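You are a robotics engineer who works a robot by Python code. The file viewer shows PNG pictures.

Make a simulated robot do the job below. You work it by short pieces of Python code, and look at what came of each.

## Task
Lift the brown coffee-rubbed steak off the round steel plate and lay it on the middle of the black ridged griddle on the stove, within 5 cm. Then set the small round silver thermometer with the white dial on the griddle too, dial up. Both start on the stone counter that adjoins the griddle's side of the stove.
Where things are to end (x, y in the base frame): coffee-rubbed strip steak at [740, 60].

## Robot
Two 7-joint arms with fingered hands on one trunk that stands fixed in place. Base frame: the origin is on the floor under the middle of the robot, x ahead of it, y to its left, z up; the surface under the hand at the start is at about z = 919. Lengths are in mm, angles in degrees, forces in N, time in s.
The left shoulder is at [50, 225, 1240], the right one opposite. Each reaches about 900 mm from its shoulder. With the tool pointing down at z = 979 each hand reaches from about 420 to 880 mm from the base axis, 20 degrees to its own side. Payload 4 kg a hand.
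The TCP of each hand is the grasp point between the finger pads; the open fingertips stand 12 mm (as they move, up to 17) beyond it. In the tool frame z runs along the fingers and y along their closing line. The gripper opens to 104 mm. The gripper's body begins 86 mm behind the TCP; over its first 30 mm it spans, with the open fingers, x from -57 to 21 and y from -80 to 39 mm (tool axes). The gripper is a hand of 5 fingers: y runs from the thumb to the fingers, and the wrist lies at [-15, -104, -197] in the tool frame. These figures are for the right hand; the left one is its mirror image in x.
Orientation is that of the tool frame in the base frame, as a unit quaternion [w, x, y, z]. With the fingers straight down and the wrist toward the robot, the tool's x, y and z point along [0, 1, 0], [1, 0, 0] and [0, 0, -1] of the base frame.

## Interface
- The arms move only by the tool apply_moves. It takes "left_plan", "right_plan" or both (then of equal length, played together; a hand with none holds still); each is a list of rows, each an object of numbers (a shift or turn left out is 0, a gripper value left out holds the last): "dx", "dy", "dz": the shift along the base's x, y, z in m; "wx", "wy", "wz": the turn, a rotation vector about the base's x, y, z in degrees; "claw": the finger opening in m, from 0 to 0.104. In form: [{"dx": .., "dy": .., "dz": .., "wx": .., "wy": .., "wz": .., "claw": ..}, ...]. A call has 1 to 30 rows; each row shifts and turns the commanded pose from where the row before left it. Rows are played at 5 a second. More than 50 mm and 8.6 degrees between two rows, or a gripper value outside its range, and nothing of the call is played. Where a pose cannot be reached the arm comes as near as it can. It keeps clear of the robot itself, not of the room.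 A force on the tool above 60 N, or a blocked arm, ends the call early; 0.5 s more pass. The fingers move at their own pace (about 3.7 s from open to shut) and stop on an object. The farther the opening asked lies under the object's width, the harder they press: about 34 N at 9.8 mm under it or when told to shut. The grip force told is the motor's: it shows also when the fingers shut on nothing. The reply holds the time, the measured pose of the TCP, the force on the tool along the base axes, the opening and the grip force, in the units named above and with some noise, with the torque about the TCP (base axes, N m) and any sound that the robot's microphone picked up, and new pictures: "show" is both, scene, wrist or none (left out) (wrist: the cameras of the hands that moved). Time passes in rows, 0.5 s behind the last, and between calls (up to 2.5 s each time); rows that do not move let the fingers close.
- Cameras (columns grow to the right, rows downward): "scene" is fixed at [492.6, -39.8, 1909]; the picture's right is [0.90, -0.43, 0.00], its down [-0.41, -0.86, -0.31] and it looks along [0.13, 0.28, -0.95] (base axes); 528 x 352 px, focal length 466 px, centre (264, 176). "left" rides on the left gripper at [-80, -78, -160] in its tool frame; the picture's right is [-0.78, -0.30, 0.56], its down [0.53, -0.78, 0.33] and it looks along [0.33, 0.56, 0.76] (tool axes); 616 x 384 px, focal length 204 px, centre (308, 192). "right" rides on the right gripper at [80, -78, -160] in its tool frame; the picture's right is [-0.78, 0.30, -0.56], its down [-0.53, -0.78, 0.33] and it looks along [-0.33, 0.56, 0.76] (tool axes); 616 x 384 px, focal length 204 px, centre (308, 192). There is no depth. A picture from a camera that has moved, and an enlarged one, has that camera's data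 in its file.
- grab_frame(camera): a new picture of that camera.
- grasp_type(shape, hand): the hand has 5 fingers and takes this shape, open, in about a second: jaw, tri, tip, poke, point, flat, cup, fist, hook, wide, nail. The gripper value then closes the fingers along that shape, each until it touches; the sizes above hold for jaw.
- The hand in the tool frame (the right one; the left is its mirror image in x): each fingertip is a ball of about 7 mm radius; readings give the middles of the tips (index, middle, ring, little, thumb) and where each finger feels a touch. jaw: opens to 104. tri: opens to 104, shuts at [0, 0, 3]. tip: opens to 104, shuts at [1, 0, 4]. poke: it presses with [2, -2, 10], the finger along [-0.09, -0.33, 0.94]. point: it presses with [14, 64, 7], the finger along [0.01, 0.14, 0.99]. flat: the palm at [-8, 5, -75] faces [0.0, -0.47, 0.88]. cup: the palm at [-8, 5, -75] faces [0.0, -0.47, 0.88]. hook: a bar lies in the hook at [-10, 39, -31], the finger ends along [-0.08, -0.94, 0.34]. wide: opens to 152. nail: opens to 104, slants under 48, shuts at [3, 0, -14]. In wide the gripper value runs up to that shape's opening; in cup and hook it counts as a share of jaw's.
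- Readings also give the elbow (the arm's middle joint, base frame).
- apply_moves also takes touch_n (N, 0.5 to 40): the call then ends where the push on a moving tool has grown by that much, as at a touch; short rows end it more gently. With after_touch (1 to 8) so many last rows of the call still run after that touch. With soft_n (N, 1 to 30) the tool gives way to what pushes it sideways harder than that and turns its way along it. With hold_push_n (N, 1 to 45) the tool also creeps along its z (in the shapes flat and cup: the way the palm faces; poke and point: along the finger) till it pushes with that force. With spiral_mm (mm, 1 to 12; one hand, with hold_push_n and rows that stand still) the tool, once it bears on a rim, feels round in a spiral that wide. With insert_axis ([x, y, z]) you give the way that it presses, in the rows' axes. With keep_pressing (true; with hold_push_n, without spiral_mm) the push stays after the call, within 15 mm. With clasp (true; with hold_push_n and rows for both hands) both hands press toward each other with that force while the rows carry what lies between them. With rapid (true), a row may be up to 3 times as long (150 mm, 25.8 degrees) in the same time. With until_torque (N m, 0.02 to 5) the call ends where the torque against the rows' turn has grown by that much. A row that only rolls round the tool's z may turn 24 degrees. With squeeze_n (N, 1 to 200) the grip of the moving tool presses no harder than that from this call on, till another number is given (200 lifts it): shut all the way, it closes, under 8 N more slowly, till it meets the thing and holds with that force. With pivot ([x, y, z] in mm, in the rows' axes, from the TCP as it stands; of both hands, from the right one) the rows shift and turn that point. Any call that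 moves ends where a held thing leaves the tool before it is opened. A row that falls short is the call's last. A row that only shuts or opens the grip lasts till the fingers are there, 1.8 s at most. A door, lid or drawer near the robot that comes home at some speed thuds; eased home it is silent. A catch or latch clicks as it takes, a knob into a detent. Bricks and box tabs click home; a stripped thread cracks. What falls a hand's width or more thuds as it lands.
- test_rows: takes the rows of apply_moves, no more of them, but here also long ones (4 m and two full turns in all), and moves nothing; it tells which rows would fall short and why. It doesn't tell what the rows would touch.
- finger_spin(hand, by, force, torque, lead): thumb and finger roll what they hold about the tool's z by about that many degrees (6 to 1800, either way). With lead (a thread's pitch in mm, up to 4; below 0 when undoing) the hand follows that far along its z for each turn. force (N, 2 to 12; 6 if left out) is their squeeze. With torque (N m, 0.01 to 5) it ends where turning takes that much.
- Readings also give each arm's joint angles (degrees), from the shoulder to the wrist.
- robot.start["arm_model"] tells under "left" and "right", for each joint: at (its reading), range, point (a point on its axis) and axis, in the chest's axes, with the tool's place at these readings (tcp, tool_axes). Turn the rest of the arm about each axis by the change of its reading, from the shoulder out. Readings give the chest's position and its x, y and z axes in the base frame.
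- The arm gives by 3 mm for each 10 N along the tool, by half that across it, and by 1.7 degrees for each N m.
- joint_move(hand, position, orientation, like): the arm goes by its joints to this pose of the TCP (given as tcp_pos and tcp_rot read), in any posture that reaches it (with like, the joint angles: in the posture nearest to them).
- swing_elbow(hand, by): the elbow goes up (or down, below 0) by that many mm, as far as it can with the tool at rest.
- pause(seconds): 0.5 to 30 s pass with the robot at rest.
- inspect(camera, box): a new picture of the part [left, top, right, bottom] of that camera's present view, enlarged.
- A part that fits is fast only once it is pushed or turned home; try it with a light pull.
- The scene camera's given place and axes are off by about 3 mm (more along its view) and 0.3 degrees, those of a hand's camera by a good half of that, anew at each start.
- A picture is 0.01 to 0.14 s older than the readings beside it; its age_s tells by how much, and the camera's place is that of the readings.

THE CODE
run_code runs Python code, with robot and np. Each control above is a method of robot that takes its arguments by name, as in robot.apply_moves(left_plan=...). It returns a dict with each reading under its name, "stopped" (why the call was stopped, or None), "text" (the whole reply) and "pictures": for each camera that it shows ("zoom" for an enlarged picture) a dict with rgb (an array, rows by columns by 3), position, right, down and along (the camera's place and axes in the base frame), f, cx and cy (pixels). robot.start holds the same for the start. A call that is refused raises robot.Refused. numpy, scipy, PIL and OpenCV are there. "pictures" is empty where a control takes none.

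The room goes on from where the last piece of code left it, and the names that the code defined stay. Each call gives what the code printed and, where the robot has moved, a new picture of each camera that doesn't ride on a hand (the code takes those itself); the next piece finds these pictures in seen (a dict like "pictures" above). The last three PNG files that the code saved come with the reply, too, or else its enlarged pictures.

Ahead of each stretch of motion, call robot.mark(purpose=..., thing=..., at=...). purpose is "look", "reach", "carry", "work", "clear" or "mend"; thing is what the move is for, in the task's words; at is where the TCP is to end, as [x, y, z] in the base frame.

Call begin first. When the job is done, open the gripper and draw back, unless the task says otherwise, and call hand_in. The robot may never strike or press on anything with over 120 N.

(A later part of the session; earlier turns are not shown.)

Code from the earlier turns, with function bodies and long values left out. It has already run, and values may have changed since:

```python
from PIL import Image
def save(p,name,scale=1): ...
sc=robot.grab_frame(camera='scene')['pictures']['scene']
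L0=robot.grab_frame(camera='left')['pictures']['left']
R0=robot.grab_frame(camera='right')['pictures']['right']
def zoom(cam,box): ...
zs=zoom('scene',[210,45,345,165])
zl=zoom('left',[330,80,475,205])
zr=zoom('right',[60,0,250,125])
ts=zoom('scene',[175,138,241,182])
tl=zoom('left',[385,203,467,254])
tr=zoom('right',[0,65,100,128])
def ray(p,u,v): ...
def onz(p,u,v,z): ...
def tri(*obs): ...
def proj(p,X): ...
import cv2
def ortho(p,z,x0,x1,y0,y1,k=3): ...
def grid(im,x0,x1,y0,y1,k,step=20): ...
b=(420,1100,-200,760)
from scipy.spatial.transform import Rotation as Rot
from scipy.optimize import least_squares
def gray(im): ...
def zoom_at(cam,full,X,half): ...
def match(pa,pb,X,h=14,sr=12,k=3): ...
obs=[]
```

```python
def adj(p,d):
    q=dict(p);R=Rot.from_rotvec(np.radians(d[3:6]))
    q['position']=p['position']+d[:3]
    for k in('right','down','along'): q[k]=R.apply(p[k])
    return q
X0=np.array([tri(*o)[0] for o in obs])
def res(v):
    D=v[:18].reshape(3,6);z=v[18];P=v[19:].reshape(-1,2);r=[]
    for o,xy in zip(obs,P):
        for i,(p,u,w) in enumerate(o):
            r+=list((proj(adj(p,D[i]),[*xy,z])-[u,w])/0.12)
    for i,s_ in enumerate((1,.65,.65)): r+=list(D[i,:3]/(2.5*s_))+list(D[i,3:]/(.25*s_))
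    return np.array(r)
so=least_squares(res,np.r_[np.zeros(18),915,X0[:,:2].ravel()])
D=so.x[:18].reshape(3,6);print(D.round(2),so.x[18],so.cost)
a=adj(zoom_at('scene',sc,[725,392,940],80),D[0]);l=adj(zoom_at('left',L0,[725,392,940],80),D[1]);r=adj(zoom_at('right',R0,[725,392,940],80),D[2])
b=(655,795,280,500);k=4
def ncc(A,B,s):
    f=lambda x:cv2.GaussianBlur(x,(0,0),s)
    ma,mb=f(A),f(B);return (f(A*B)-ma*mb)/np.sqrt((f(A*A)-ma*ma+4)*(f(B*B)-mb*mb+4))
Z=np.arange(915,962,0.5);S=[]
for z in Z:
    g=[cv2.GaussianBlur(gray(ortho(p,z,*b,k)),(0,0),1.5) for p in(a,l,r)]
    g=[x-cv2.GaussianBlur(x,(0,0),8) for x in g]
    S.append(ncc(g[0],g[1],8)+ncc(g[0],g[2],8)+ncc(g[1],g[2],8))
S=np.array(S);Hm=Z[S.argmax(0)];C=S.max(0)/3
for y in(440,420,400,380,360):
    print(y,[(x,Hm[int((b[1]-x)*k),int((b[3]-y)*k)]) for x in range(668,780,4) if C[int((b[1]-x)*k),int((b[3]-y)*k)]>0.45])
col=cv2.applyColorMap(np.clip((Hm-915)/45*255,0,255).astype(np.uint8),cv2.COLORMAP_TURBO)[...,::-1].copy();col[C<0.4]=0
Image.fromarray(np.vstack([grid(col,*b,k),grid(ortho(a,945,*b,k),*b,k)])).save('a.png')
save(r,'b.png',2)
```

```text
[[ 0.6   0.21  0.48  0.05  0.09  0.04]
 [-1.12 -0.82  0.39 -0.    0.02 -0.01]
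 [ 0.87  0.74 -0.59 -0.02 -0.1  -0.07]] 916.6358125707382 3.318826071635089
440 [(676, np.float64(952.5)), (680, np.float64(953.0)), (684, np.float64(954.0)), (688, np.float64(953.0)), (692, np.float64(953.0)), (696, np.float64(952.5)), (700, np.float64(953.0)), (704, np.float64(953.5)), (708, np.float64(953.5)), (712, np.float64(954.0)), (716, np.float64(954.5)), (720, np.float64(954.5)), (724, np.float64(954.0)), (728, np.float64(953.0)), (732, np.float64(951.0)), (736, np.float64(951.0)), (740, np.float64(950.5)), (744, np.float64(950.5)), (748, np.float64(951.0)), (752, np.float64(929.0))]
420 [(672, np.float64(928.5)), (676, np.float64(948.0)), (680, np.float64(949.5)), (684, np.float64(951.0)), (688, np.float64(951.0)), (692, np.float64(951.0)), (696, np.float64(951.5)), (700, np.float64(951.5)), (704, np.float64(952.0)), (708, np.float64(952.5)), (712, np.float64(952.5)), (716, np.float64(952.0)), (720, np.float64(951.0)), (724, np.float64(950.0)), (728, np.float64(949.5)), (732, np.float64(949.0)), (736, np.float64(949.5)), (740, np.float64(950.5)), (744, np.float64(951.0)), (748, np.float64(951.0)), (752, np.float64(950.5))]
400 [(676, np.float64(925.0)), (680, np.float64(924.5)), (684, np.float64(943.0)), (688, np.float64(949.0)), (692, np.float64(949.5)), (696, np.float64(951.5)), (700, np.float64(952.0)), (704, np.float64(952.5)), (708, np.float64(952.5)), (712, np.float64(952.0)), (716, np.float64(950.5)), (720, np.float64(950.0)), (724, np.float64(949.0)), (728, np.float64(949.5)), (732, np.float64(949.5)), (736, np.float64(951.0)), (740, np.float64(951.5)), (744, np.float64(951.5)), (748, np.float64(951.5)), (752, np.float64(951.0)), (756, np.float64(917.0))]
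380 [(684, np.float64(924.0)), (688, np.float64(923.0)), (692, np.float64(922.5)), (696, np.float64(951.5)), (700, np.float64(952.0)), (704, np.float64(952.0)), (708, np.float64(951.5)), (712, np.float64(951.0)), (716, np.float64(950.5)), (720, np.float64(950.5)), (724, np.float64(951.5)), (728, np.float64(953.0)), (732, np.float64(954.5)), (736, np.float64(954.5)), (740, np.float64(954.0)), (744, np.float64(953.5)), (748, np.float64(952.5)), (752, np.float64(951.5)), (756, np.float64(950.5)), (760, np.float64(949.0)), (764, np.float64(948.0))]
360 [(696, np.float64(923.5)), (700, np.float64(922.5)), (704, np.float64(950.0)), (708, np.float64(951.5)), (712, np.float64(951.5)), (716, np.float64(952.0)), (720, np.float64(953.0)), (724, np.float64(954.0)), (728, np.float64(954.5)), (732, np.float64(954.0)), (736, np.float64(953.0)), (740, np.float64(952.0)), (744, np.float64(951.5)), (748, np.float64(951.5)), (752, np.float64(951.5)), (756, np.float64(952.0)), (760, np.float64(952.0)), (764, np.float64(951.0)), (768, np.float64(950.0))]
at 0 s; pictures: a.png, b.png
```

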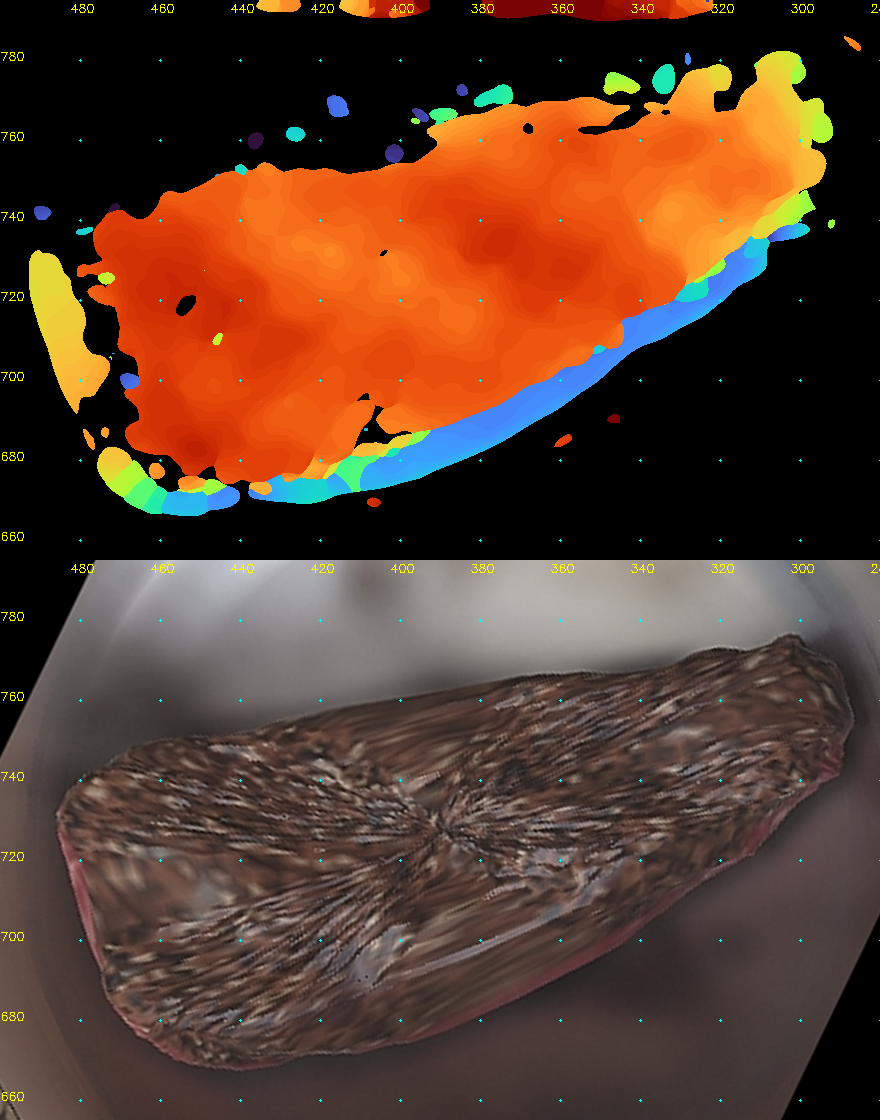

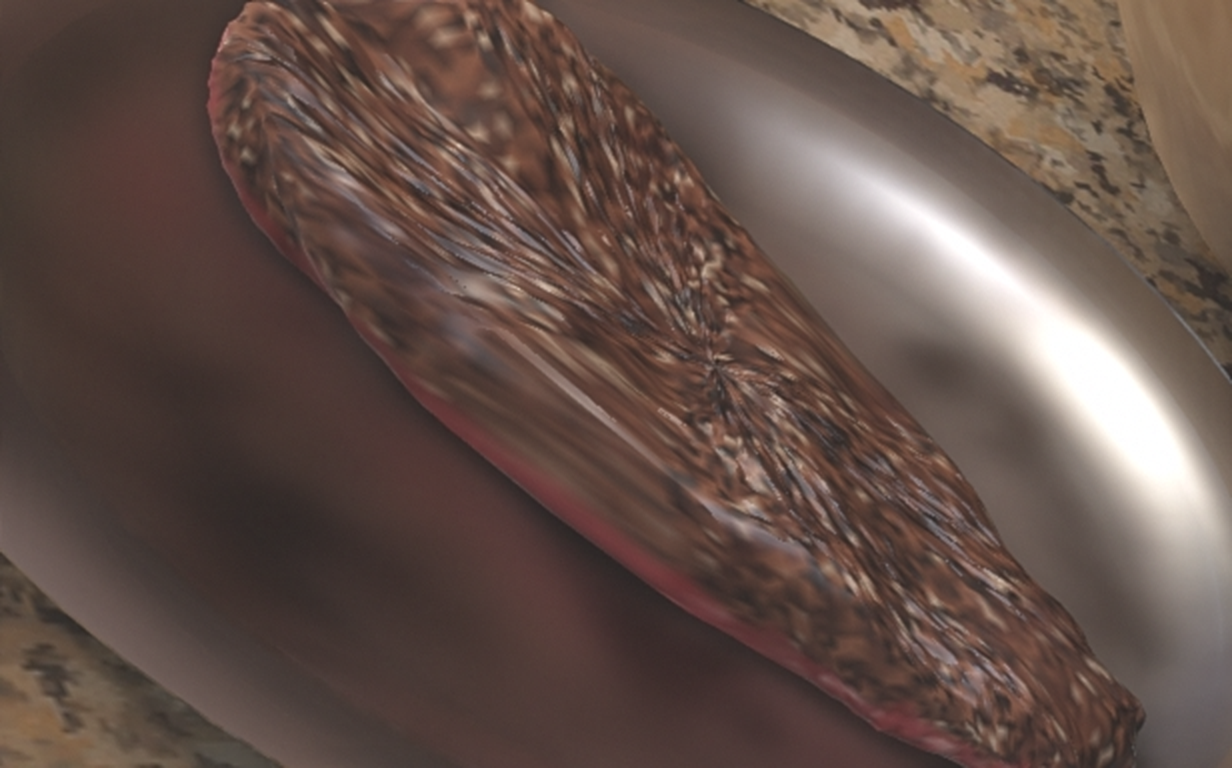

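```python
def bez(pts,n,ease=True):
    from math import comb
    pts=np.array(pts,float);m=len(pts)-1;t=np.linspace(0,1,400)
    C=sum(comb(m,i)*((1-t)**(m-i)*t**i)[:,None]*pts[i] for i in range(m+1))
    s=np.r_[0,np.cumsum(np.linalg.norm(np.diff(C,axis=0),axis=1))];s/=s[-1]
    u=np.linspace(0,1,n+1); u=(1-np.cos(np.pi*u))/2 if ease else u
    return np.stack([np.interp(u,s,C[:,i]) for i in range(3)],1),u
def rows(pts,n,wz=0,claw=None,ease=True):
    P,u=bez(pts,n,ease);out=[]
    for i in range(n):
        d=(P[i+1]-P[i])/1000
        r={'dx':float(d[0]),'dy':float(d[1]),'dz':float(d[2]),'wz':float(wz*(u[i+1]-u[i]))}
        if claw is not None: r['claw']=claw
        out.append(r)
    return out
def Rq(q): return Rot.from_quat([q[1],q[2],q[3],q[0]])
def yaw(q):
    y=Rq(q).apply([0,1,0]);return np.degrees(np.arctan2(y[1],y[0]))
pL=np.array([478.9,402.7,1200.5]);pR=np.array([625.3,0,1140.5])
lp=rows([pL,[640,399,1170],[720,397,1100],[720,397,990]],13,wz=13-28.35)
rp=rows([pR,[540,-200,1170]],13)
print(robot.test_rows(left_plan=lp,right_plan=rp)['text'])
ex=[{'dz':-.054},{'dz':.08},{'dx':.02,'dy':-.337,'wz':-13},{'dz':-.07},{'dz':.08},{'dx':-.207,'dy':.273},{'dz':-.09},{'dz':.06},{'dx':.07,'dy':-.23},{'dz':-.05}]
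print(robot.test_rows(left_plan=lp+ex,right_plan=rp+[{'dx':0}]*len(ex))['text'])
```

```text
every row is in reach
left fingertips at the last pose, as now bent (base frame): [[778.0, 404.0, 986.0], [775.0, 421.0, 985.0], [772.0, 438.0, 989.0], [766.0, 452.0, 1008.0], [663.0, 384.0, 987.0]]
right fingertips at the last pose, as now bent (base frame): [[589.0, -167.0, 1167.0], [598.0, -181.0, 1166.0], [606.0, -196.0, 1170.0], [611.0, -210.0, 1189.0], [488.0, -227.0, 1168.0]]
left hand would fall short: row 14, 16, 17, 18, 19, 22, 23 (row 14: joint 1, 2 at its end (1 is at the shoulder); short by 40.0 mm and 0.0 degrees; another posture of the arm reaches the last pose)
left fingertips at the last pose, as now bent (base frame): [[661.0, 97.0, 942.0], [662.0, 114.0, 941.0], [663.0, 131.0, 945.0], [660.0, 146.0, 964.0], [544.0, 103.0, 943.0]]
right fingertips at the last pose, as now bent (base frame): [[589.0, -167.0, 1167.0], [598.0, -181.0, 1166.0], [606.0, -196.0, 1170.0], [611.0, -210.0, 1189.0], [488.0, -227.0, 1168.0]]
at 0 s; pictures: scene
```

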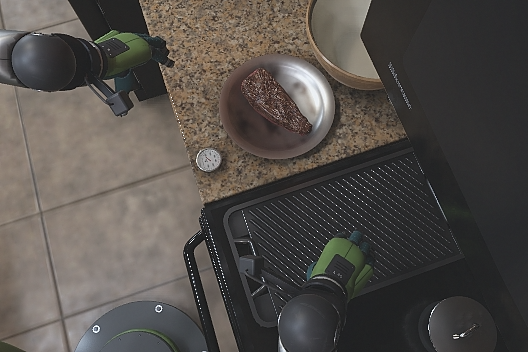

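```python
AM=robot.start['arm_model'];CH=np.array([0,0,1240.])
def fk(h,q):
    m=AM[h];R=np.eye(3);t=np.zeros(3);pts=[]
    for i in range(7):
        p=np.array(m['point'][i]);a=np.array(m['axis'][i]);a=a/np.linalg.norm(a)
        pts.append(R@p+t+CH)
        Ri=Rot.from_rotvec(a*np.radians(q[i]-m['at'][i])).as_matrix()
        t=R@(p-Ri@p)+t;R=R@Ri
    return R@np.array(m['tcp'])+t+CH,R@np.array(m['tool_axes']).T,np.array(pts)
def Rtool(y):
    c,s=np.cos(np.radians(y)),np.sin(np.radians(y));return np.array([[-s,c,0],[c,s,0],[0,0,-1.]]).T
def ik(h,P,R,q0,ez=None):
    rg=np.array(AM[h]['range'])
    def f(q):
        p,r,pts=fk(h,q)
        e=np.r_[p-P,200*Rot.from_matrix(r@R.T).as_rotvec(),0.01*(q-q0)]
        if ez is not None: e=np.r_[e,0.1*(pts[3][2]-ez)]
        return e
    s=least_squares(f,np.clip(q0,rg[:,0]+.1,rg[:,1]-.1),bounds=(rg[:,0],rg[:,1]))
    return s.x,np.linalg.norm(f(s.x)[:6])
np.set_printoptions(suppress=True,precision=1,linewidth=160)
q0=np.array(AM['left']['at'])
for nm,P,y in(('start',pL,28.3),('pre',[720,397,990],13),('grasp',[720,397,936],13),('place',[740,60,945],0),('therm',[533,333,930],0),('tplace',[605,100,945],-15)):
    print(nm)
    for ez in(1380,1300,1240,1180,1120,1060):
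        q,e=ik('left',np.array(P,float),Rtool(y),np.array([40,50,-30,80,60,-70,40.]),ez)
        print('  ',ez,q,round(e,1),fk('left',q)[2][3])
```

```text
start
   1380 [ 163.6   68.7 -147.   116.5   81.4  -78.4   67.2] 0.3 [ 105.   547.  1367.1]
   1300 [ 128.8   76.5 -104.9  116.5   74.   -91.5   64.3] 0.0 [ 131.5  560.9 1298.7]
   1240 [  83.7   74.2  -53.4  116.5   66.8 -102.7   60.2] 0.0 [ 161.2  557.4 1239.6]
   1180 [  61.5   64.3  -24.   116.5   57.3 -114.4   53.7] 0.0 [ 198.5  536.8 1180. ]
   1120 [  60.    63.4  -21.9  116.7   56.4 -115.    53. ] 1.2 [ 200.7  534.6 1174.3]
   1060 [  59.1   63.1  -20.8  116.8   56.  -115.    52.6] 2.5 [ 200.8  533.9 1171.4]
pre
   1380 [ 112.5   37.  -147.    66.7   98.9  -30.1   44.7] 0.3 [ 320.8  426.9 1333.8]
   1300 [ 105.6   42.9 -130.    66.6   86.2  -38.4   45.2] 0.0 [ 310.4  452.  1299.2]
   1240 [  90.8   47.9 -101.1   66.6   70.7  -50.4   41.7] 0.0 [ 299.2  471.5 1239.5]
   1180 [ 74.8  47.2 -71.9  66.6  57.3 -60.7  35.6] 0.0 [ 294.4  469.  1179.7]
   1120 [ 61.   41.  -43.6  66.6  42.8 -70.2  26.9] 0.0 [ 296.  444. 1120.]
   1060 [ 51.8  26.5 -12.3  66.6  21.1 -79.4  11.7] 0.0 [ 309.7  377.5 1060.6]
grasp
   1380 [ 106.1   35.8 -147.    64.3   95.   -25.6   49. ] 0.6 [ 333.3  421.1 1304.4]
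   1300 [ 105.1   36.9 -144.2   64.1   92.9  -27.    48.9] 0.0 [ 331.3  425.7 1299. ]
   1240 [  91.6   45.1 -113.5   64.1   73.9  -40.7   46. ] 0.0 [ 310.1  460.  1239.3]
   1180 [ 75.8  46.8 -83.4  64.1  60.1 -51.6  39.6] 0.0 [ 297.   466.3 1179.6]
   1120 [ 61.   42.6 -54.1  64.1  46.4 -61.2  31.1] 0.0 [ 290.4  450.1 1119.9]
   1060 [ 50.   31.9 -24.2  64.1  29.  -70.1  18.4] 0.0 [ 292.7  402.9 1060.2]
place
   1380 [ 105.     1.  -147.    59.1   99.   -30.3   65. ] 0.8 [ 392.5  220.4 1314.4]
   1300 [ 102.2    4.5 -138.6   58.7   90.7  -35.1   65.3] 0.0 [ 395.3  239.3 1299. ]
   1240 [  91.2   12.2 -112.1   58.7   69.   -49.    61.6] 0.0 [ 396.   281.1 1239.5]
   1180 [ 79.8  14.3 -88.6  58.7  52.6 -59.4  54.4] 0.0 [ 388.8  291.8 1179.7]
   1120 [ 68.3  11.6 -64.5  58.7  35.8 -68.   44.7] 0.0 [ 375.1  277.4 1119.9]
   1060 [ 56.5   1.4 -34.   58.7  12.3 -74.7  28.8] 0.0 [ 351.   222.2 1060.4]
therm
   1380 [ 118.5   60.2 -147.   112.    47.   -36.3   76.6] 0.6 [ 219.   523.4 1312.7]
   1300 [ 115.3   62.5 -142.2  112.    47.5  -38.3   73.6] 0.0 [ 212.6  529.8 1299.3]
   1240 [  93.    69.6 -113.4  112.    48.8  -47.3   61.8] 0.0 [ 189.2  546.7 1239.2]
   1180 [ 61.4  70.5 -75.7 112.   47.8 -55.7  52.2] 0.0 [ 170.9  548.4 1179.6]
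   1120 [ 36.7  65.1 -44.9 112.   45.3 -63.9  43.2] 0.0 [ 157.   536.5 1119.9]
   1060 [ 23.5  55.7 -25.  112.   41.4 -72.2  33.8] 0.0 [ 148.   509.4 1060.1]
tplace
   1380 [ 116.7   17.7 -147.    98.2   57.1  -25.8   92.2] 0.0 [ 358.4  320.8 1376.3]
   1300 [ 103.2   30.5 -124.8   98.2   57.1  -41.8   73.9] 0.0 [ 354.4  388.4 1299.5]
   1240 [  91.1   35.5 -107.8   98.2   53.8  -51.6   64.6] 0.0 [ 346.   412.8 1239.6]
   1180 [ 78.1  37.2 -90.2  98.2  49.3 -60.4  56.2] 0.0 [ 334.6  420.5 1179.7]
   1120 [ 64.9  35.5 -72.4  98.2  43.8 -68.7  47.5] 0.0 [ 320.5  412.9 1119.8]
   1060 [ 52.5  30.3 -54.8  98.2  36.7 -76.7  37.7] 0.0 [ 303.1  387.6 1060. ]
at 0 s; pictures: none, as the robot has not moved
```

```python
for P,ez in(([705,394,1020],1190),([705,394,1020],1150),([720,397,1000],1160)):
    q1,e=ik('left',np.array(P,float),Rtool(13),np.array([70,50,-60,70,60,-60,40.]),ez)
    print(P,q1)
    for t in np.linspace(0,1,11):
        p,r,pts=fk('left',q0+(q1-q0)*t);print('  ',round(t,1),p,'tilt',round(np.degrees(np.arccos(-r[2,2]))),'elbow',pts[3],'wrist',pts[5],'cam',p+r@[-80,-78,-160])
print('fridge/counter',onz(L0,485/2,305/2,916),onz(L0,500/2,262/2,916))
```

```text
[705, 394, 1020] [ 76.4  49.9 -70.9  72.2  57.6 -64.8  37.1]
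   0.0 [ 478.9  402.5 1199.9] tilt 0 elbow [ 100.2  541.9 1381.2] wrist [ 379.8  366.2 1397.1] cam [ 448.2  295.1 1359.9]
   0.1 [ 481.4  461.5 1192.7] tilt 4 elbow [  76.4  557.4 1348.2] wrist [ 377.9  427.7 1388.1] cam [ 454.2  361.5 1358.1]
   0.2 [ 483.4  507.9 1171.6] tilt 8 elbow [  63.6  568.1 1310.3] wrist [ 377.2  479.8 1366.4] cam [ 458.6  417.2 1342.6]
   0.3 [ 489.8  538.2 1139.6] tilt 12 elbow [  62.9  573.9 1270.9] wrist [ 382.5  518.6 1334.9] cam [ 466.3  457.7 1315.8]
   0.4 [ 503.7  551.1 1101.9] tilt 14 elbow [  74.   574.7 1233.4] wrist [ 396.5  541.6 1298. ] cam [ 480.6  480.  1282.2]
   0.5 [ 526.1  546.9 1064.2] tilt 16 elbow [  96.   570.3 1201.1] wrist [ 420.3  547.7 1261.3] cam [ 502.4  483.1 1247.1]
   0.6 [ 555.9  528.1 1032. ] tilt 17 elbow [ 127.   561.1 1176.6] wrist [ 452.4  537.3 1230. ] cam [ 530.5  467.9 1215.8]
   0.7 [ 591.   498.6 1009.2] tilt 16 elbow [ 164.5  547.1 1162.4] wrist [ 490.   512.5 1208.3] cam [ 562.1  437.2 1192.2]
   0.8 [628.9 463.1 998.7] tilt 13 elbow [ 205.4  528.8 1159.6] wrist [ 529.5  476.3 1198.6] cam [ 593.8  395.3 1178.3]
   0.9 [ 667.3  426.8 1001.9] tilt 7 elbow [ 246.5  506.5 1169. ] wrist [ 567.1  432.6 1201.8] cam [ 622.6  347.2 1174.4]
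code10:6: RuntimeWarning: invalid value encountered in arccos
  p,r,pts=fk('left',q0+(q1-q0)*t);print('  ',round(t,1),p,'tilt',round(np.degrees(np.arccos(-r[2,2]))),'elbow',pts[3],'wrist',pts[5],'cam',p+r@[-80,-78,-160])
Traceback (most recent call last):
  File "code10", line 6, in <module>
    p,r,pts=fk('left',q0+(q1-q0)*t);print('  ',round(t,1),p,'tilt',round(np.degrees(np.arccos(-r[2,2]))),'elbow',pts[3],'wrist',pts[5],'cam',p+r@[-80,-78,-160])
                                                                   ~~~~~^^^^^^^^^^^^^^^^^^^^^^^^^^^^^^^^
ValueError: cannot convert float NaN to integer
at 0 s; pictures: none, as the robot has not moved
```

```python
fr=onz(L0,485/2,305/2,916);print('fridge side',fr); assert fr[1]>750
q1,e=ik('left',np.array([720,397,1020.]),Rtool(13),np.array([70,50,-60,70,60,-60,40.]),1185);print(q1,e)
robot.mark(purpose='reach',thing='coffee-rubbed steak',at=[720,397,938])
o=robot.joint_move(hand='left',position=[720,397,1020],orientation=[float(v) for v in np.roll(Rot.from_matrix(Rtool(13)).as_quat(),1)],like=[float(v) for v in q1])
print(o['text'])
L1=robot.grab_frame(camera='left')['pictures']['left'];save(L1,'l.png',2)
```

```text
fridge side [858.6 982.  916. ]
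[ 75.7  47.1 -68.2  67.3  56.9 -64.8  34. ] 0.0004284663943723119
time: 3.6
left_tcp_pos: [719.6, 398.2, 1020.1]
left_tcp_rot: [0.0, 0.624, 0.782, -0.002]
left_contact_force: [-0.5, 0.5, 1.3]
left_torque: [0.0, 0.02, -0.01]
left_width: 103.8
left_grip_force: 0.1
left_shape: jaw
left_fingertips: [[-6.1, 57.5, 3.3], [10.6, 59.5, 3.9], [28.2, 59.9, -0.6], [42.6, 56.7, -18.3], [-0.1, -58.9, 1.2]]
left_joint angles: [74.0, 46.5, -64.9, 67.1, 55.4, -66.0, 32.9]
left_elbow: [297.1, 465.7, 1174.9]
right_tcp_pos: [625.1, 0.1, 1141.3]
right_tcp_rot: [0.0, 0.512, 0.859, 0.0]
right_contact_force: [0.1, -0.4, 0.2]
right_torque: [0.0, -0.01, 0.0]
right_width: 103.7
right_grip_force: 0.1
right_shape: jaw
right_fingertips: [[6.7, 57.9, 3.0], [-11.8, 59.6, 4.3], [-28.6, 58.5, -0.3], [-43.2, 57.5, -18.7], [-0.8, -58.4, 1.8]]
right_joint angles: [75.0, 14.2, -50.4, 85.7, 51.0, -90.4, 26.2]
right_elbow: [385.3, -297.1, 1164.8]
chest position: [0.6, -0.6, 1240.2]
chest axes: [[1.0, 0.0, 0.0], [0.0, 1.0, 0.0], [0.0, 0.0, 1.0]]
at 4 s; pictures: scene, l.png
```

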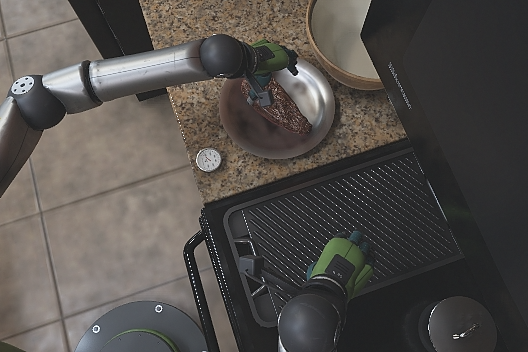

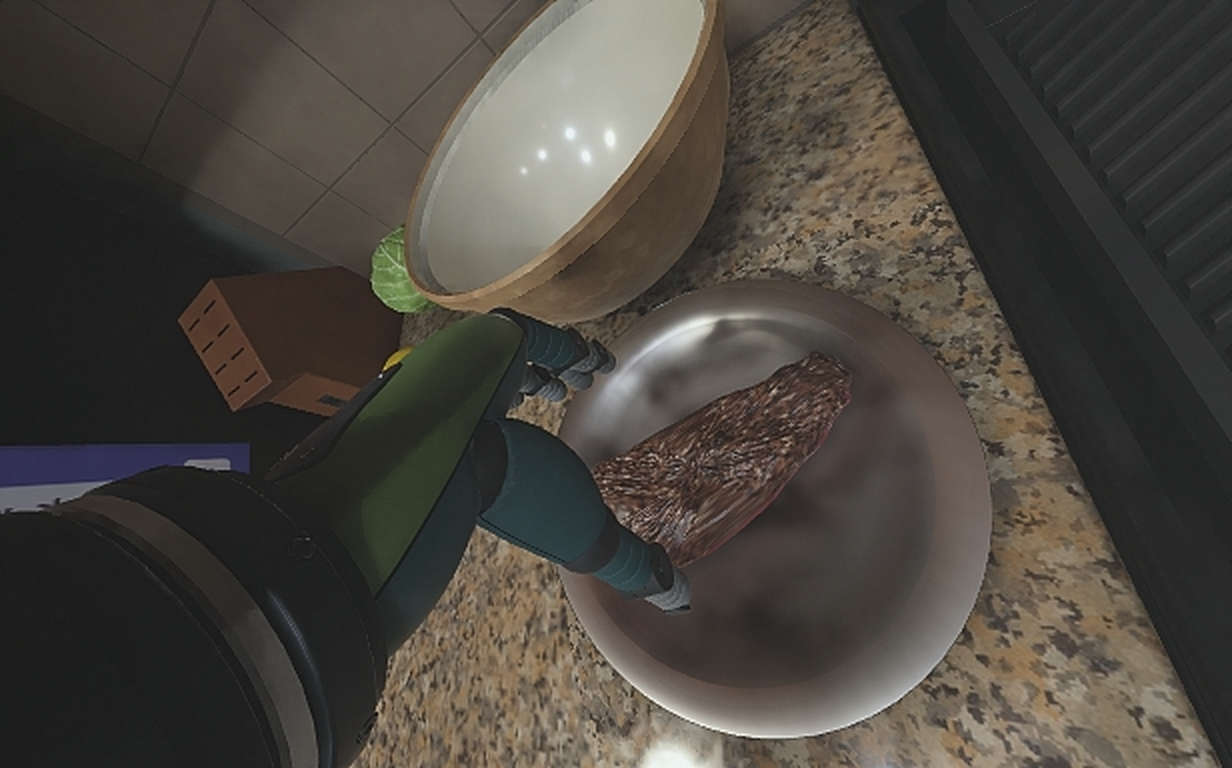

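```python
l1=adj(zoom_at('left',L1,[725,385,940],85),D[1])
b=(640,810,280,500);k=4
im=grid(ortho(l1,948,*b,k),*b,k)
T=np.array(o['left_tcp_pos'])+Rq(o['left_tcp_rot']).apply(o['left_fingertips']);print(T)
for t in T: cv2.circle(im,(int((b[3]-t[1])*k),int((b[1]-t[0])*k)),7*k,(0,255,0),1)
Image.fromarray(im).save('a.png')
ex=[{'dz':-.084},{'dz':.08},{'dx':.02,'dy':-.337,'wz':-13},{'dz':-.07},{'dz':.08},{'dx':-.207,'dy':.273},{'dz':-.09},{'dz':.06},{'dx':.07,'dy':-.23},{'dz':-.05}]
print(robot.test_rows(left_plan=ex,right_plan=[{'dx':-.07,'dy':-.2,'dz':0.01}]+[{'dx':0}]*(len(ex)-1))['text'])
g1=zoom_at('scene',sc,[610,135,928],55);g2=zoom_at('right',R0,[610,135,928],55)
b=(540,680,70,210)
ims=[np.clip(255*(ortho(adj(p,d),928,*b,4)/255.)**0.7,0,255).astype(np.uint8) for p,d in((g1,D[0]),(g2,D[2]))]
Image.fromarray(np.hstack([grid(i,*b,4) for i in ims])).save('b.png')
```

```text
[[ 777.   405.  1016.6]
 [ 775.3  421.7 1016. ]
 [ 771.7  439.  1020.4]
 [ 765.5  452.4 1038.1]
 [ 662.2  385.  1019.1]]
every row is in reach
left fingertips at the last pose, as now bent (base frame): [[661.0, 97.0, 943.0], [662.0, 114.0, 942.0], [663.0, 131.0, 946.0], [660.0, 146.0, 965.0], [544.0, 103.0, 944.0]]
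right fingertips at the last pose, as now bent (base frame): [[604.0, -167.0, 1147.0], [613.0, -182.0, 1146.0], [621.0, -196.0, 1150.0], [626.0, -211.0, 1169.0], [503.0, -228.0, 1148.0]]
at 4 s; pictures: scene, a.png, b.png
```

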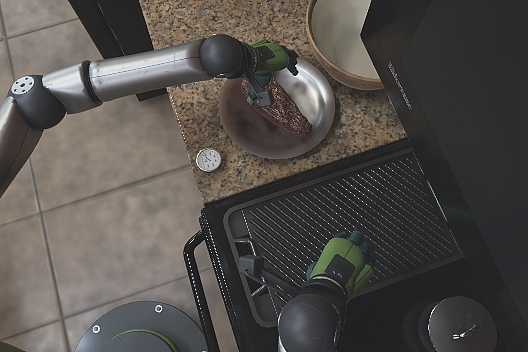

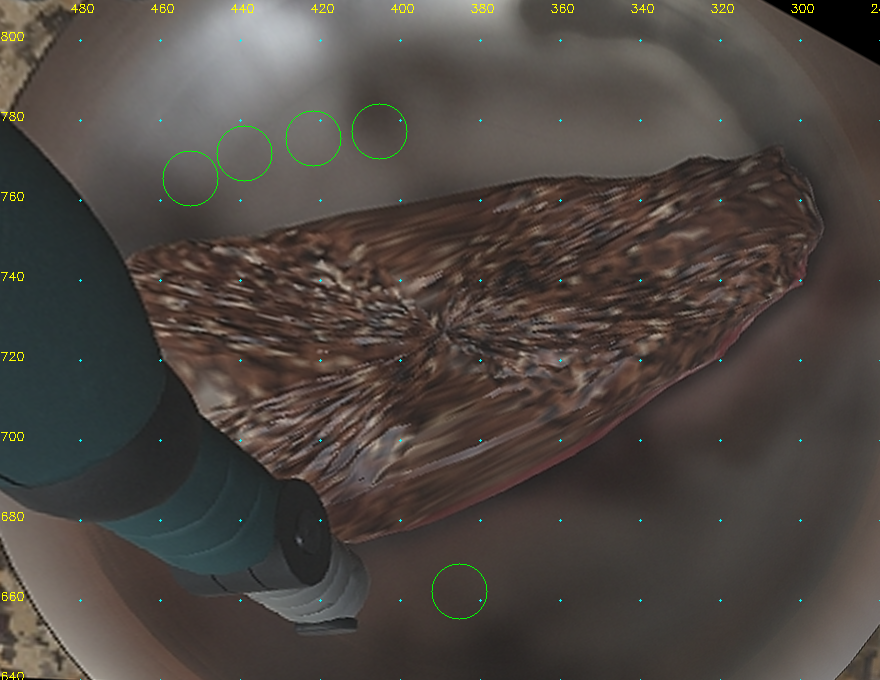

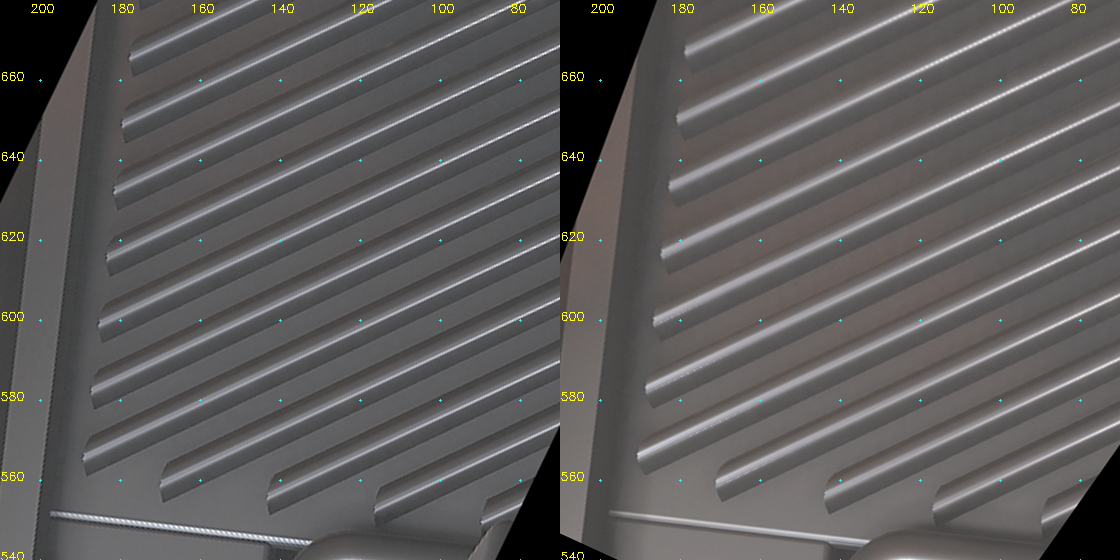

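```python
def brief(o,h='left'):
    print('stopped',o['stopped']);print('\n'.join(l for l in o['text'].split('\n') if not l.startswith(('right_' if h=='left' else 'left_','chest'))))
robot.mark(purpose='reach',thing='coffee-rubbed steak',at=[721,397,939])
lp=rows([[720,397.5,1020],[721,397,939]],9);rp=rows([pR,pR+[-70,-200,10]],9)
o=robot.apply_moves(left_plan=lp,right_plan=rp);brief(o);print(o['right_tcp_pos'])
if o['stopped'] is None and abs(o['left_contact_force'][2])<4:
    o=robot.apply_moves(left_plan=[{'claw':0.055},{'dx':0},{'dx':0}],squeeze_n=16,show='wrist');brief(o)
    L2=o['pictures']['left'];save(L2,'l.png',2)
```

```text
stopped None
time: 5.7
left_tcp_pos: [722.3, 397.1, 940.0]
left_tcp_rot: [0.0, 0.624, 0.782, -0.002]
left_contact_force: [-0.3, 0.1, 0.4]
left_torque: [0.0, 0.02, 0.02]
left_width: 103.8
left_grip_force: 0.0
left_shape: jaw
left_fingertips: [[-6.1, 57.5, 3.3], [10.6, 59.5, 3.9], [28.2, 59.9, -0.6], [42.6, 56.7, -18.3], [-0.1, -58.9, 1.2]]
left_joint angles: [66.7, 44.7, -65.2, 63.7, 52.3, -57.8, 34.2]
left_elbow: [293.2, 459.9, 1145.7]
left joints allow a turn about the tool's z of: [60.0, -80.0]
right joints allow a turn about the tool's z of: [170.0, -170.0]
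[554.3, -200.6, 1149.2]
stopped None
time: 7.6
left_tcp_pos: [722.7, 397.2, 940.4]
left_tcp_rot: [0.0, 0.624, 0.782, -0.002]
left_contact_force: [0.8, 0.2, -0.1]
left_mean force: [0.77, 0.06, 0.21]
left_torque: [0.0, -0.01, -0.01]
left_width: 55.2
left_grip_force: 2.5
left_shape: jaw
left_fingertips: [[-5.3, 34.3, 3.7], [11.5, 34.5, 4.7], [28.7, 36.4, 0.2], [42.8, 31.1, -11.8], [-1.2, -35.7, 2.3]]
left_joint angles: [66.8, 44.7, -65.2, 63.7, 52.3, -57.8, 34.1]
left_elbow: [293.7, 457.5, 1145.3]
left joints allow a turn about the tool's z of: [60.0, -80.0]
at 8 s; pictures: scene, l.png
```

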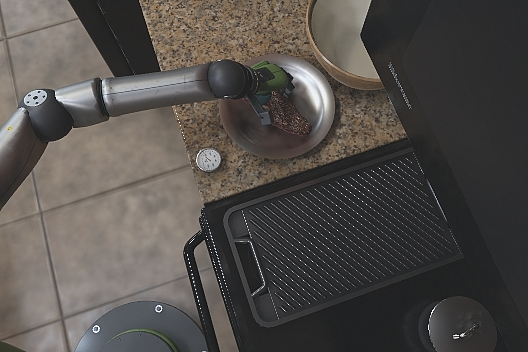

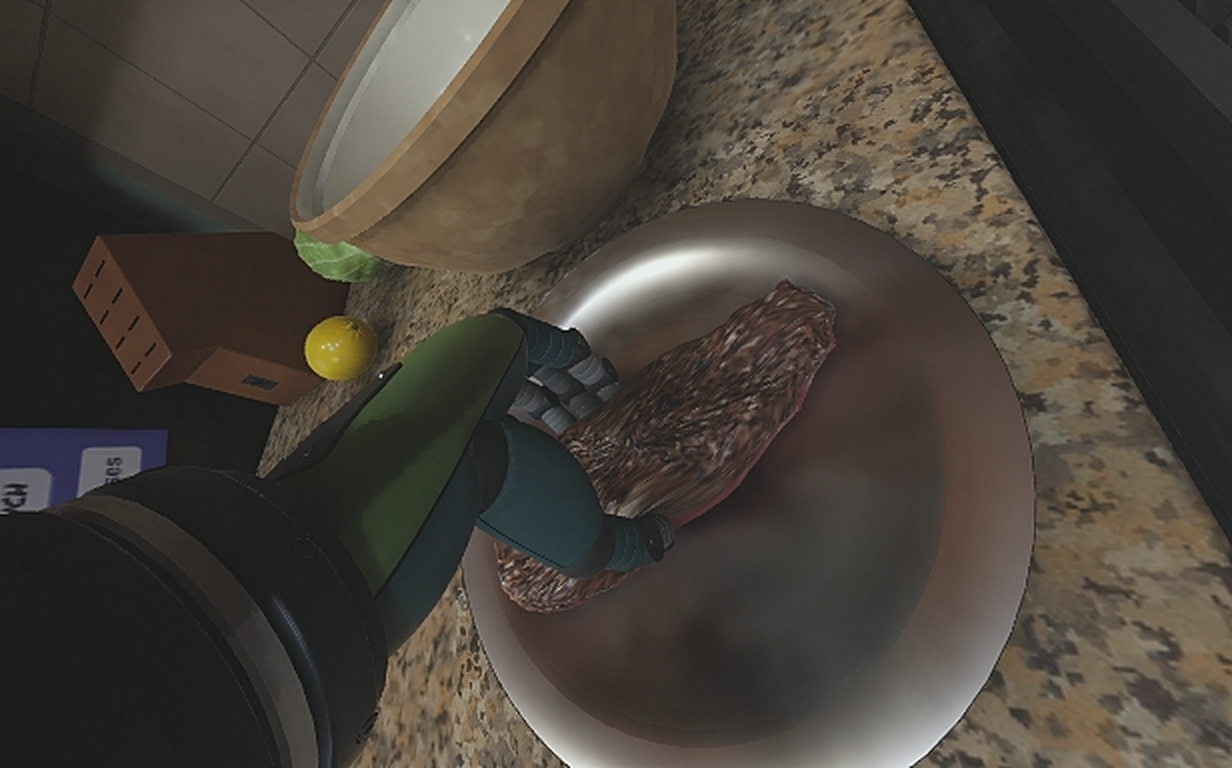

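```python
print(o['text'])
z=zoom('left',[235,130,435,315]);save(z,'l.png',2)
z=zoom('scene',[225,55,335,145]);save(z,'a.png',2)
```

```text
time: 7.6
left_tcp_pos: [722.7, 397.2, 940.4]
left_tcp_rot: [0.0, 0.624, 0.782, -0.002]
left_contact_force: [0.8, 0.2, -0.1]
left_mean force: [0.77, 0.06, 0.21]
left_torque: [0.0, -0.01, -0.01]
left_width: 55.2
left_grip_force: 2.5
left_shape: jaw
left_fingertips: [[-5.3, 34.3, 3.7], [11.5, 34.5, 4.7], [28.7, 36.4, 0.2], [42.8, 31.1, -11.8], [-1.2, -35.7, 2.3]]
left_joint angles: [66.8, 44.7, -65.2, 63.7, 52.3, -57.8, 34.1]
left_elbow: [293.7, 457.5, 1145.3]
right_tcp_pos: [554.6, -200.3, 1149.3]
right_tcp_rot: [0.0, 0.512, 0.859, 0.0]
right_contact_force: [-0.7, 0.6, -0.1]
right_mean force: [-0.07, -0.04, -0.19]
right_torque: [-0.01, -0.02, 0.0]
right_width: 103.7
right_grip_force: 0.1
right_shape: jaw
right_fingertips: [[6.7, 57.9, 3.0], [-11.8, 59.6, 4.3], [-28.6, 58.5, -0.3], [-43.2, 57.5, -18.7], [-0.8, -58.4, 1.8]]
right_joint angles: [64.3, 42.7, -35.3, 107.7, 66.0, -94.7, 18.3]
right_elbow: [296.0, -456.0, 1142.4]
left joints allow a turn about the tool's z of: [60.0, -80.0]
chest position: [0.7, -0.6, 1240.2]
chest axes: [[1.0, 0.0, -0.0001], [0.0, 1.0, 0.0], [0.0001, 0.0, 1.0]]
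at 8 s; pictures: l.png, a.png
```

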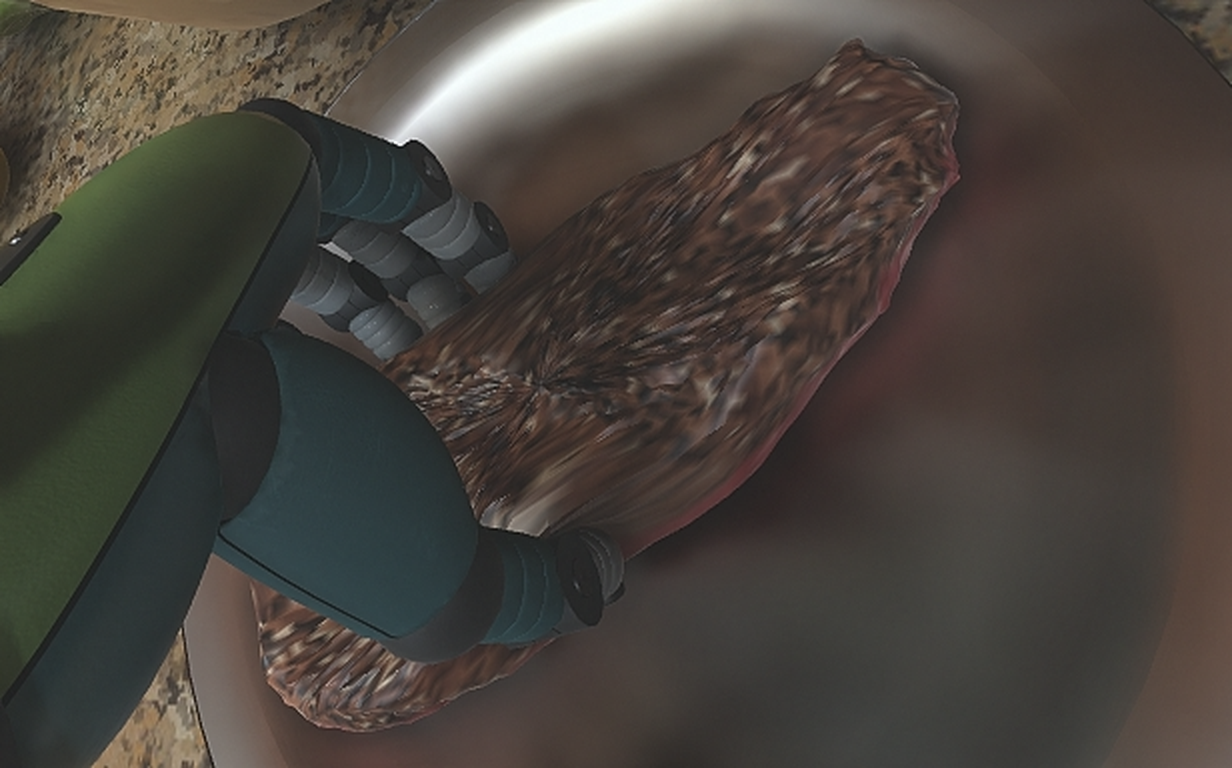

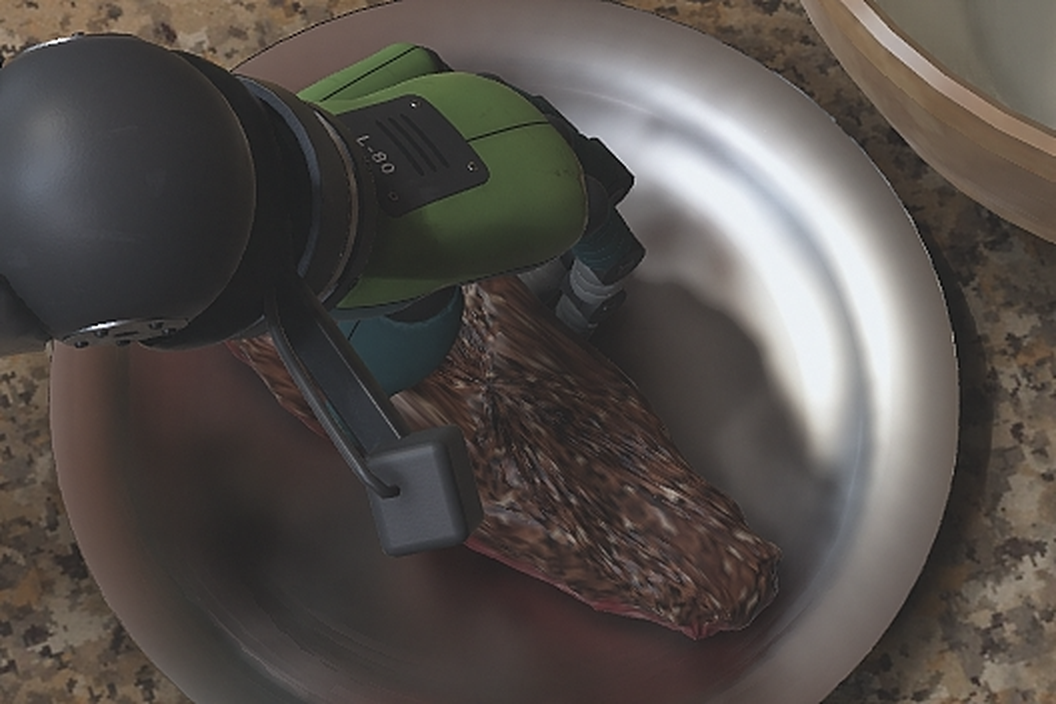

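```python
o=robot.apply_moves(left_plan=[{'claw':0.036,'dz':-0.002},{'dx':0},{'dx':0},{'dx':0}],squeeze_n=12);brief(o)
z=zoom('left',[235,130,435,315]);save(z,'l.png',2)
```

```text
stopped None
time: 8.9
left_tcp_pos: [722.1, 396.8, 938.1]
left_tcp_rot: [0.0, 0.624, 0.782, -0.002]
left_contact_force: [0.4, -0.6, 2.1]
left_mean force: [0.06, 0.02, 2.28]
left_torque: [0.01, 0.05, -0.02]
left_width: 49.0
left_grip_force: 11.8
left_shape: jaw
left_fingertips: [[-6.0, 31.6, 4.1], [11.3, 32.4, 3.7], [26.7, 36.6, -0.8], [43.1, 29.9, -12.2], [-1.3, -32.3, 3.1]]
left_joint angles: [66.7, 44.6, -65.2, 63.6, 52.3, -57.7, 34.1]
left_elbow: [291.4, 459.1, 1143.5]
left joints allow a turn about the tool's z of: [60.0, -80.0]
at 9 s; pictures: scene, l.png
```

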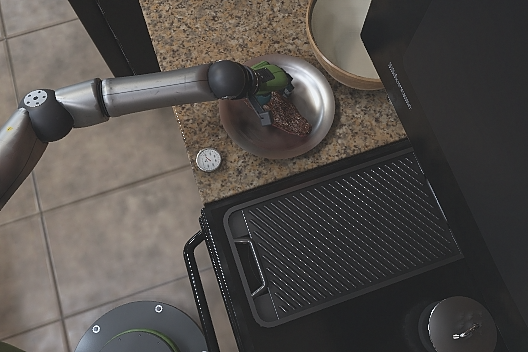

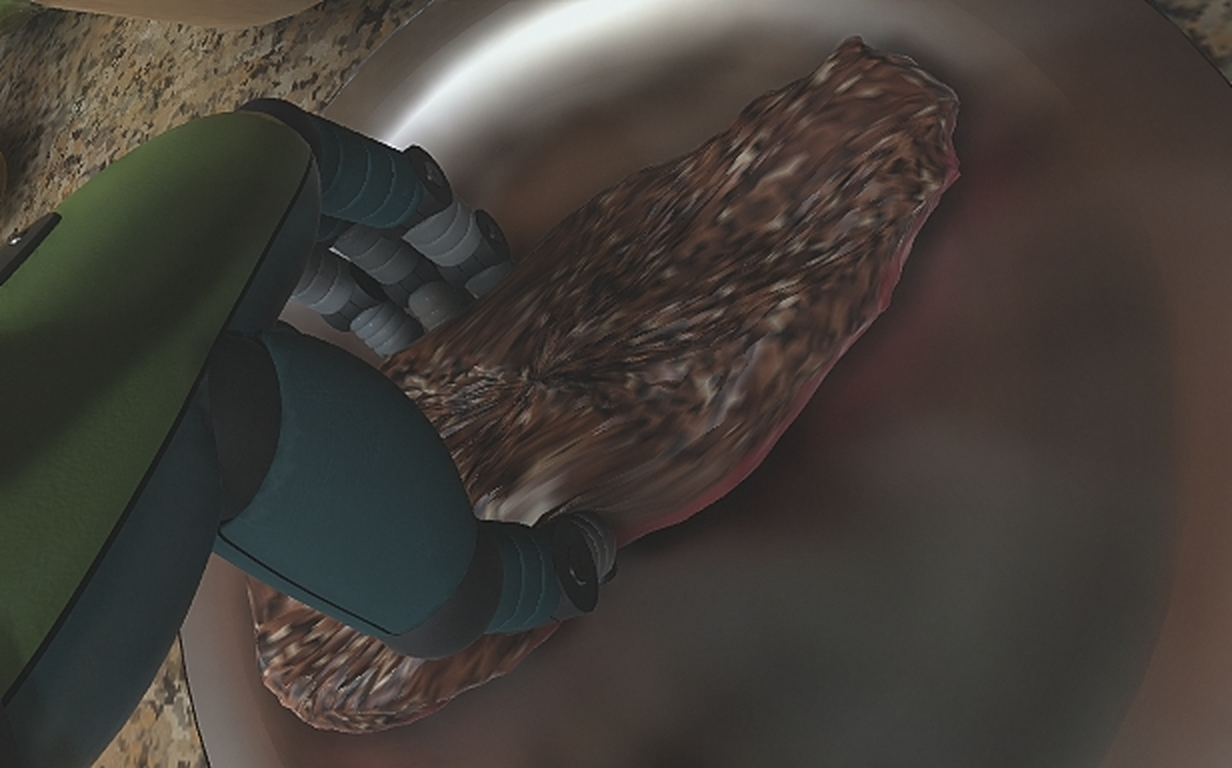

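```python
robot.mark(purpose='carry',thing='coffee-rubbed steak',at=[740,60,950])
o=robot.apply_moves(left_plan=rows([[0,0,0],[0,0,50],[0,-8,80]],8),show='wrist');brief(o)
L3=o['pictures']['left'];save(L3,'l.png',2)
R3=robot.grab_frame(camera='right')['pictures']['right'];print(proj(R3,[722,390,1000]))
save(R3,'r.png',2)
z=zoom('scene',[215,40,345,145]);save(z,'a.png',2)
```

```text
stopped None
time: 11.0
left_tcp_pos: [721.5, 389.3, 1017.4]
left_tcp_rot: [0.0, 0.624, 0.782, -0.002]
left_contact_force: [1.2, 0.0, -3.2]
left_torque: [0.02, 0.0, 0.0]
left_width: 42.3
left_grip_force: 11.7
left_shape: jaw
left_fingertips: [[-6.4, 30.4, 4.1], [10.8, 32.2, 3.9], [26.6, 30.1, -0.1], [42.3, 26.2, -11.9], [-0.3, -27.5, 2.4]]
left_joint angles: [73.5, 45.8, -64.4, 67.5, 54.6, -66.4, 33.8]
left_elbow: [297.9, 463.7, 1174.1]
left joints allow a turn about the tool's z of: [70.0, -80.0]
[152.4 -56.3]
at 11 s; pictures: scene, l.png, r.png, a.png
```

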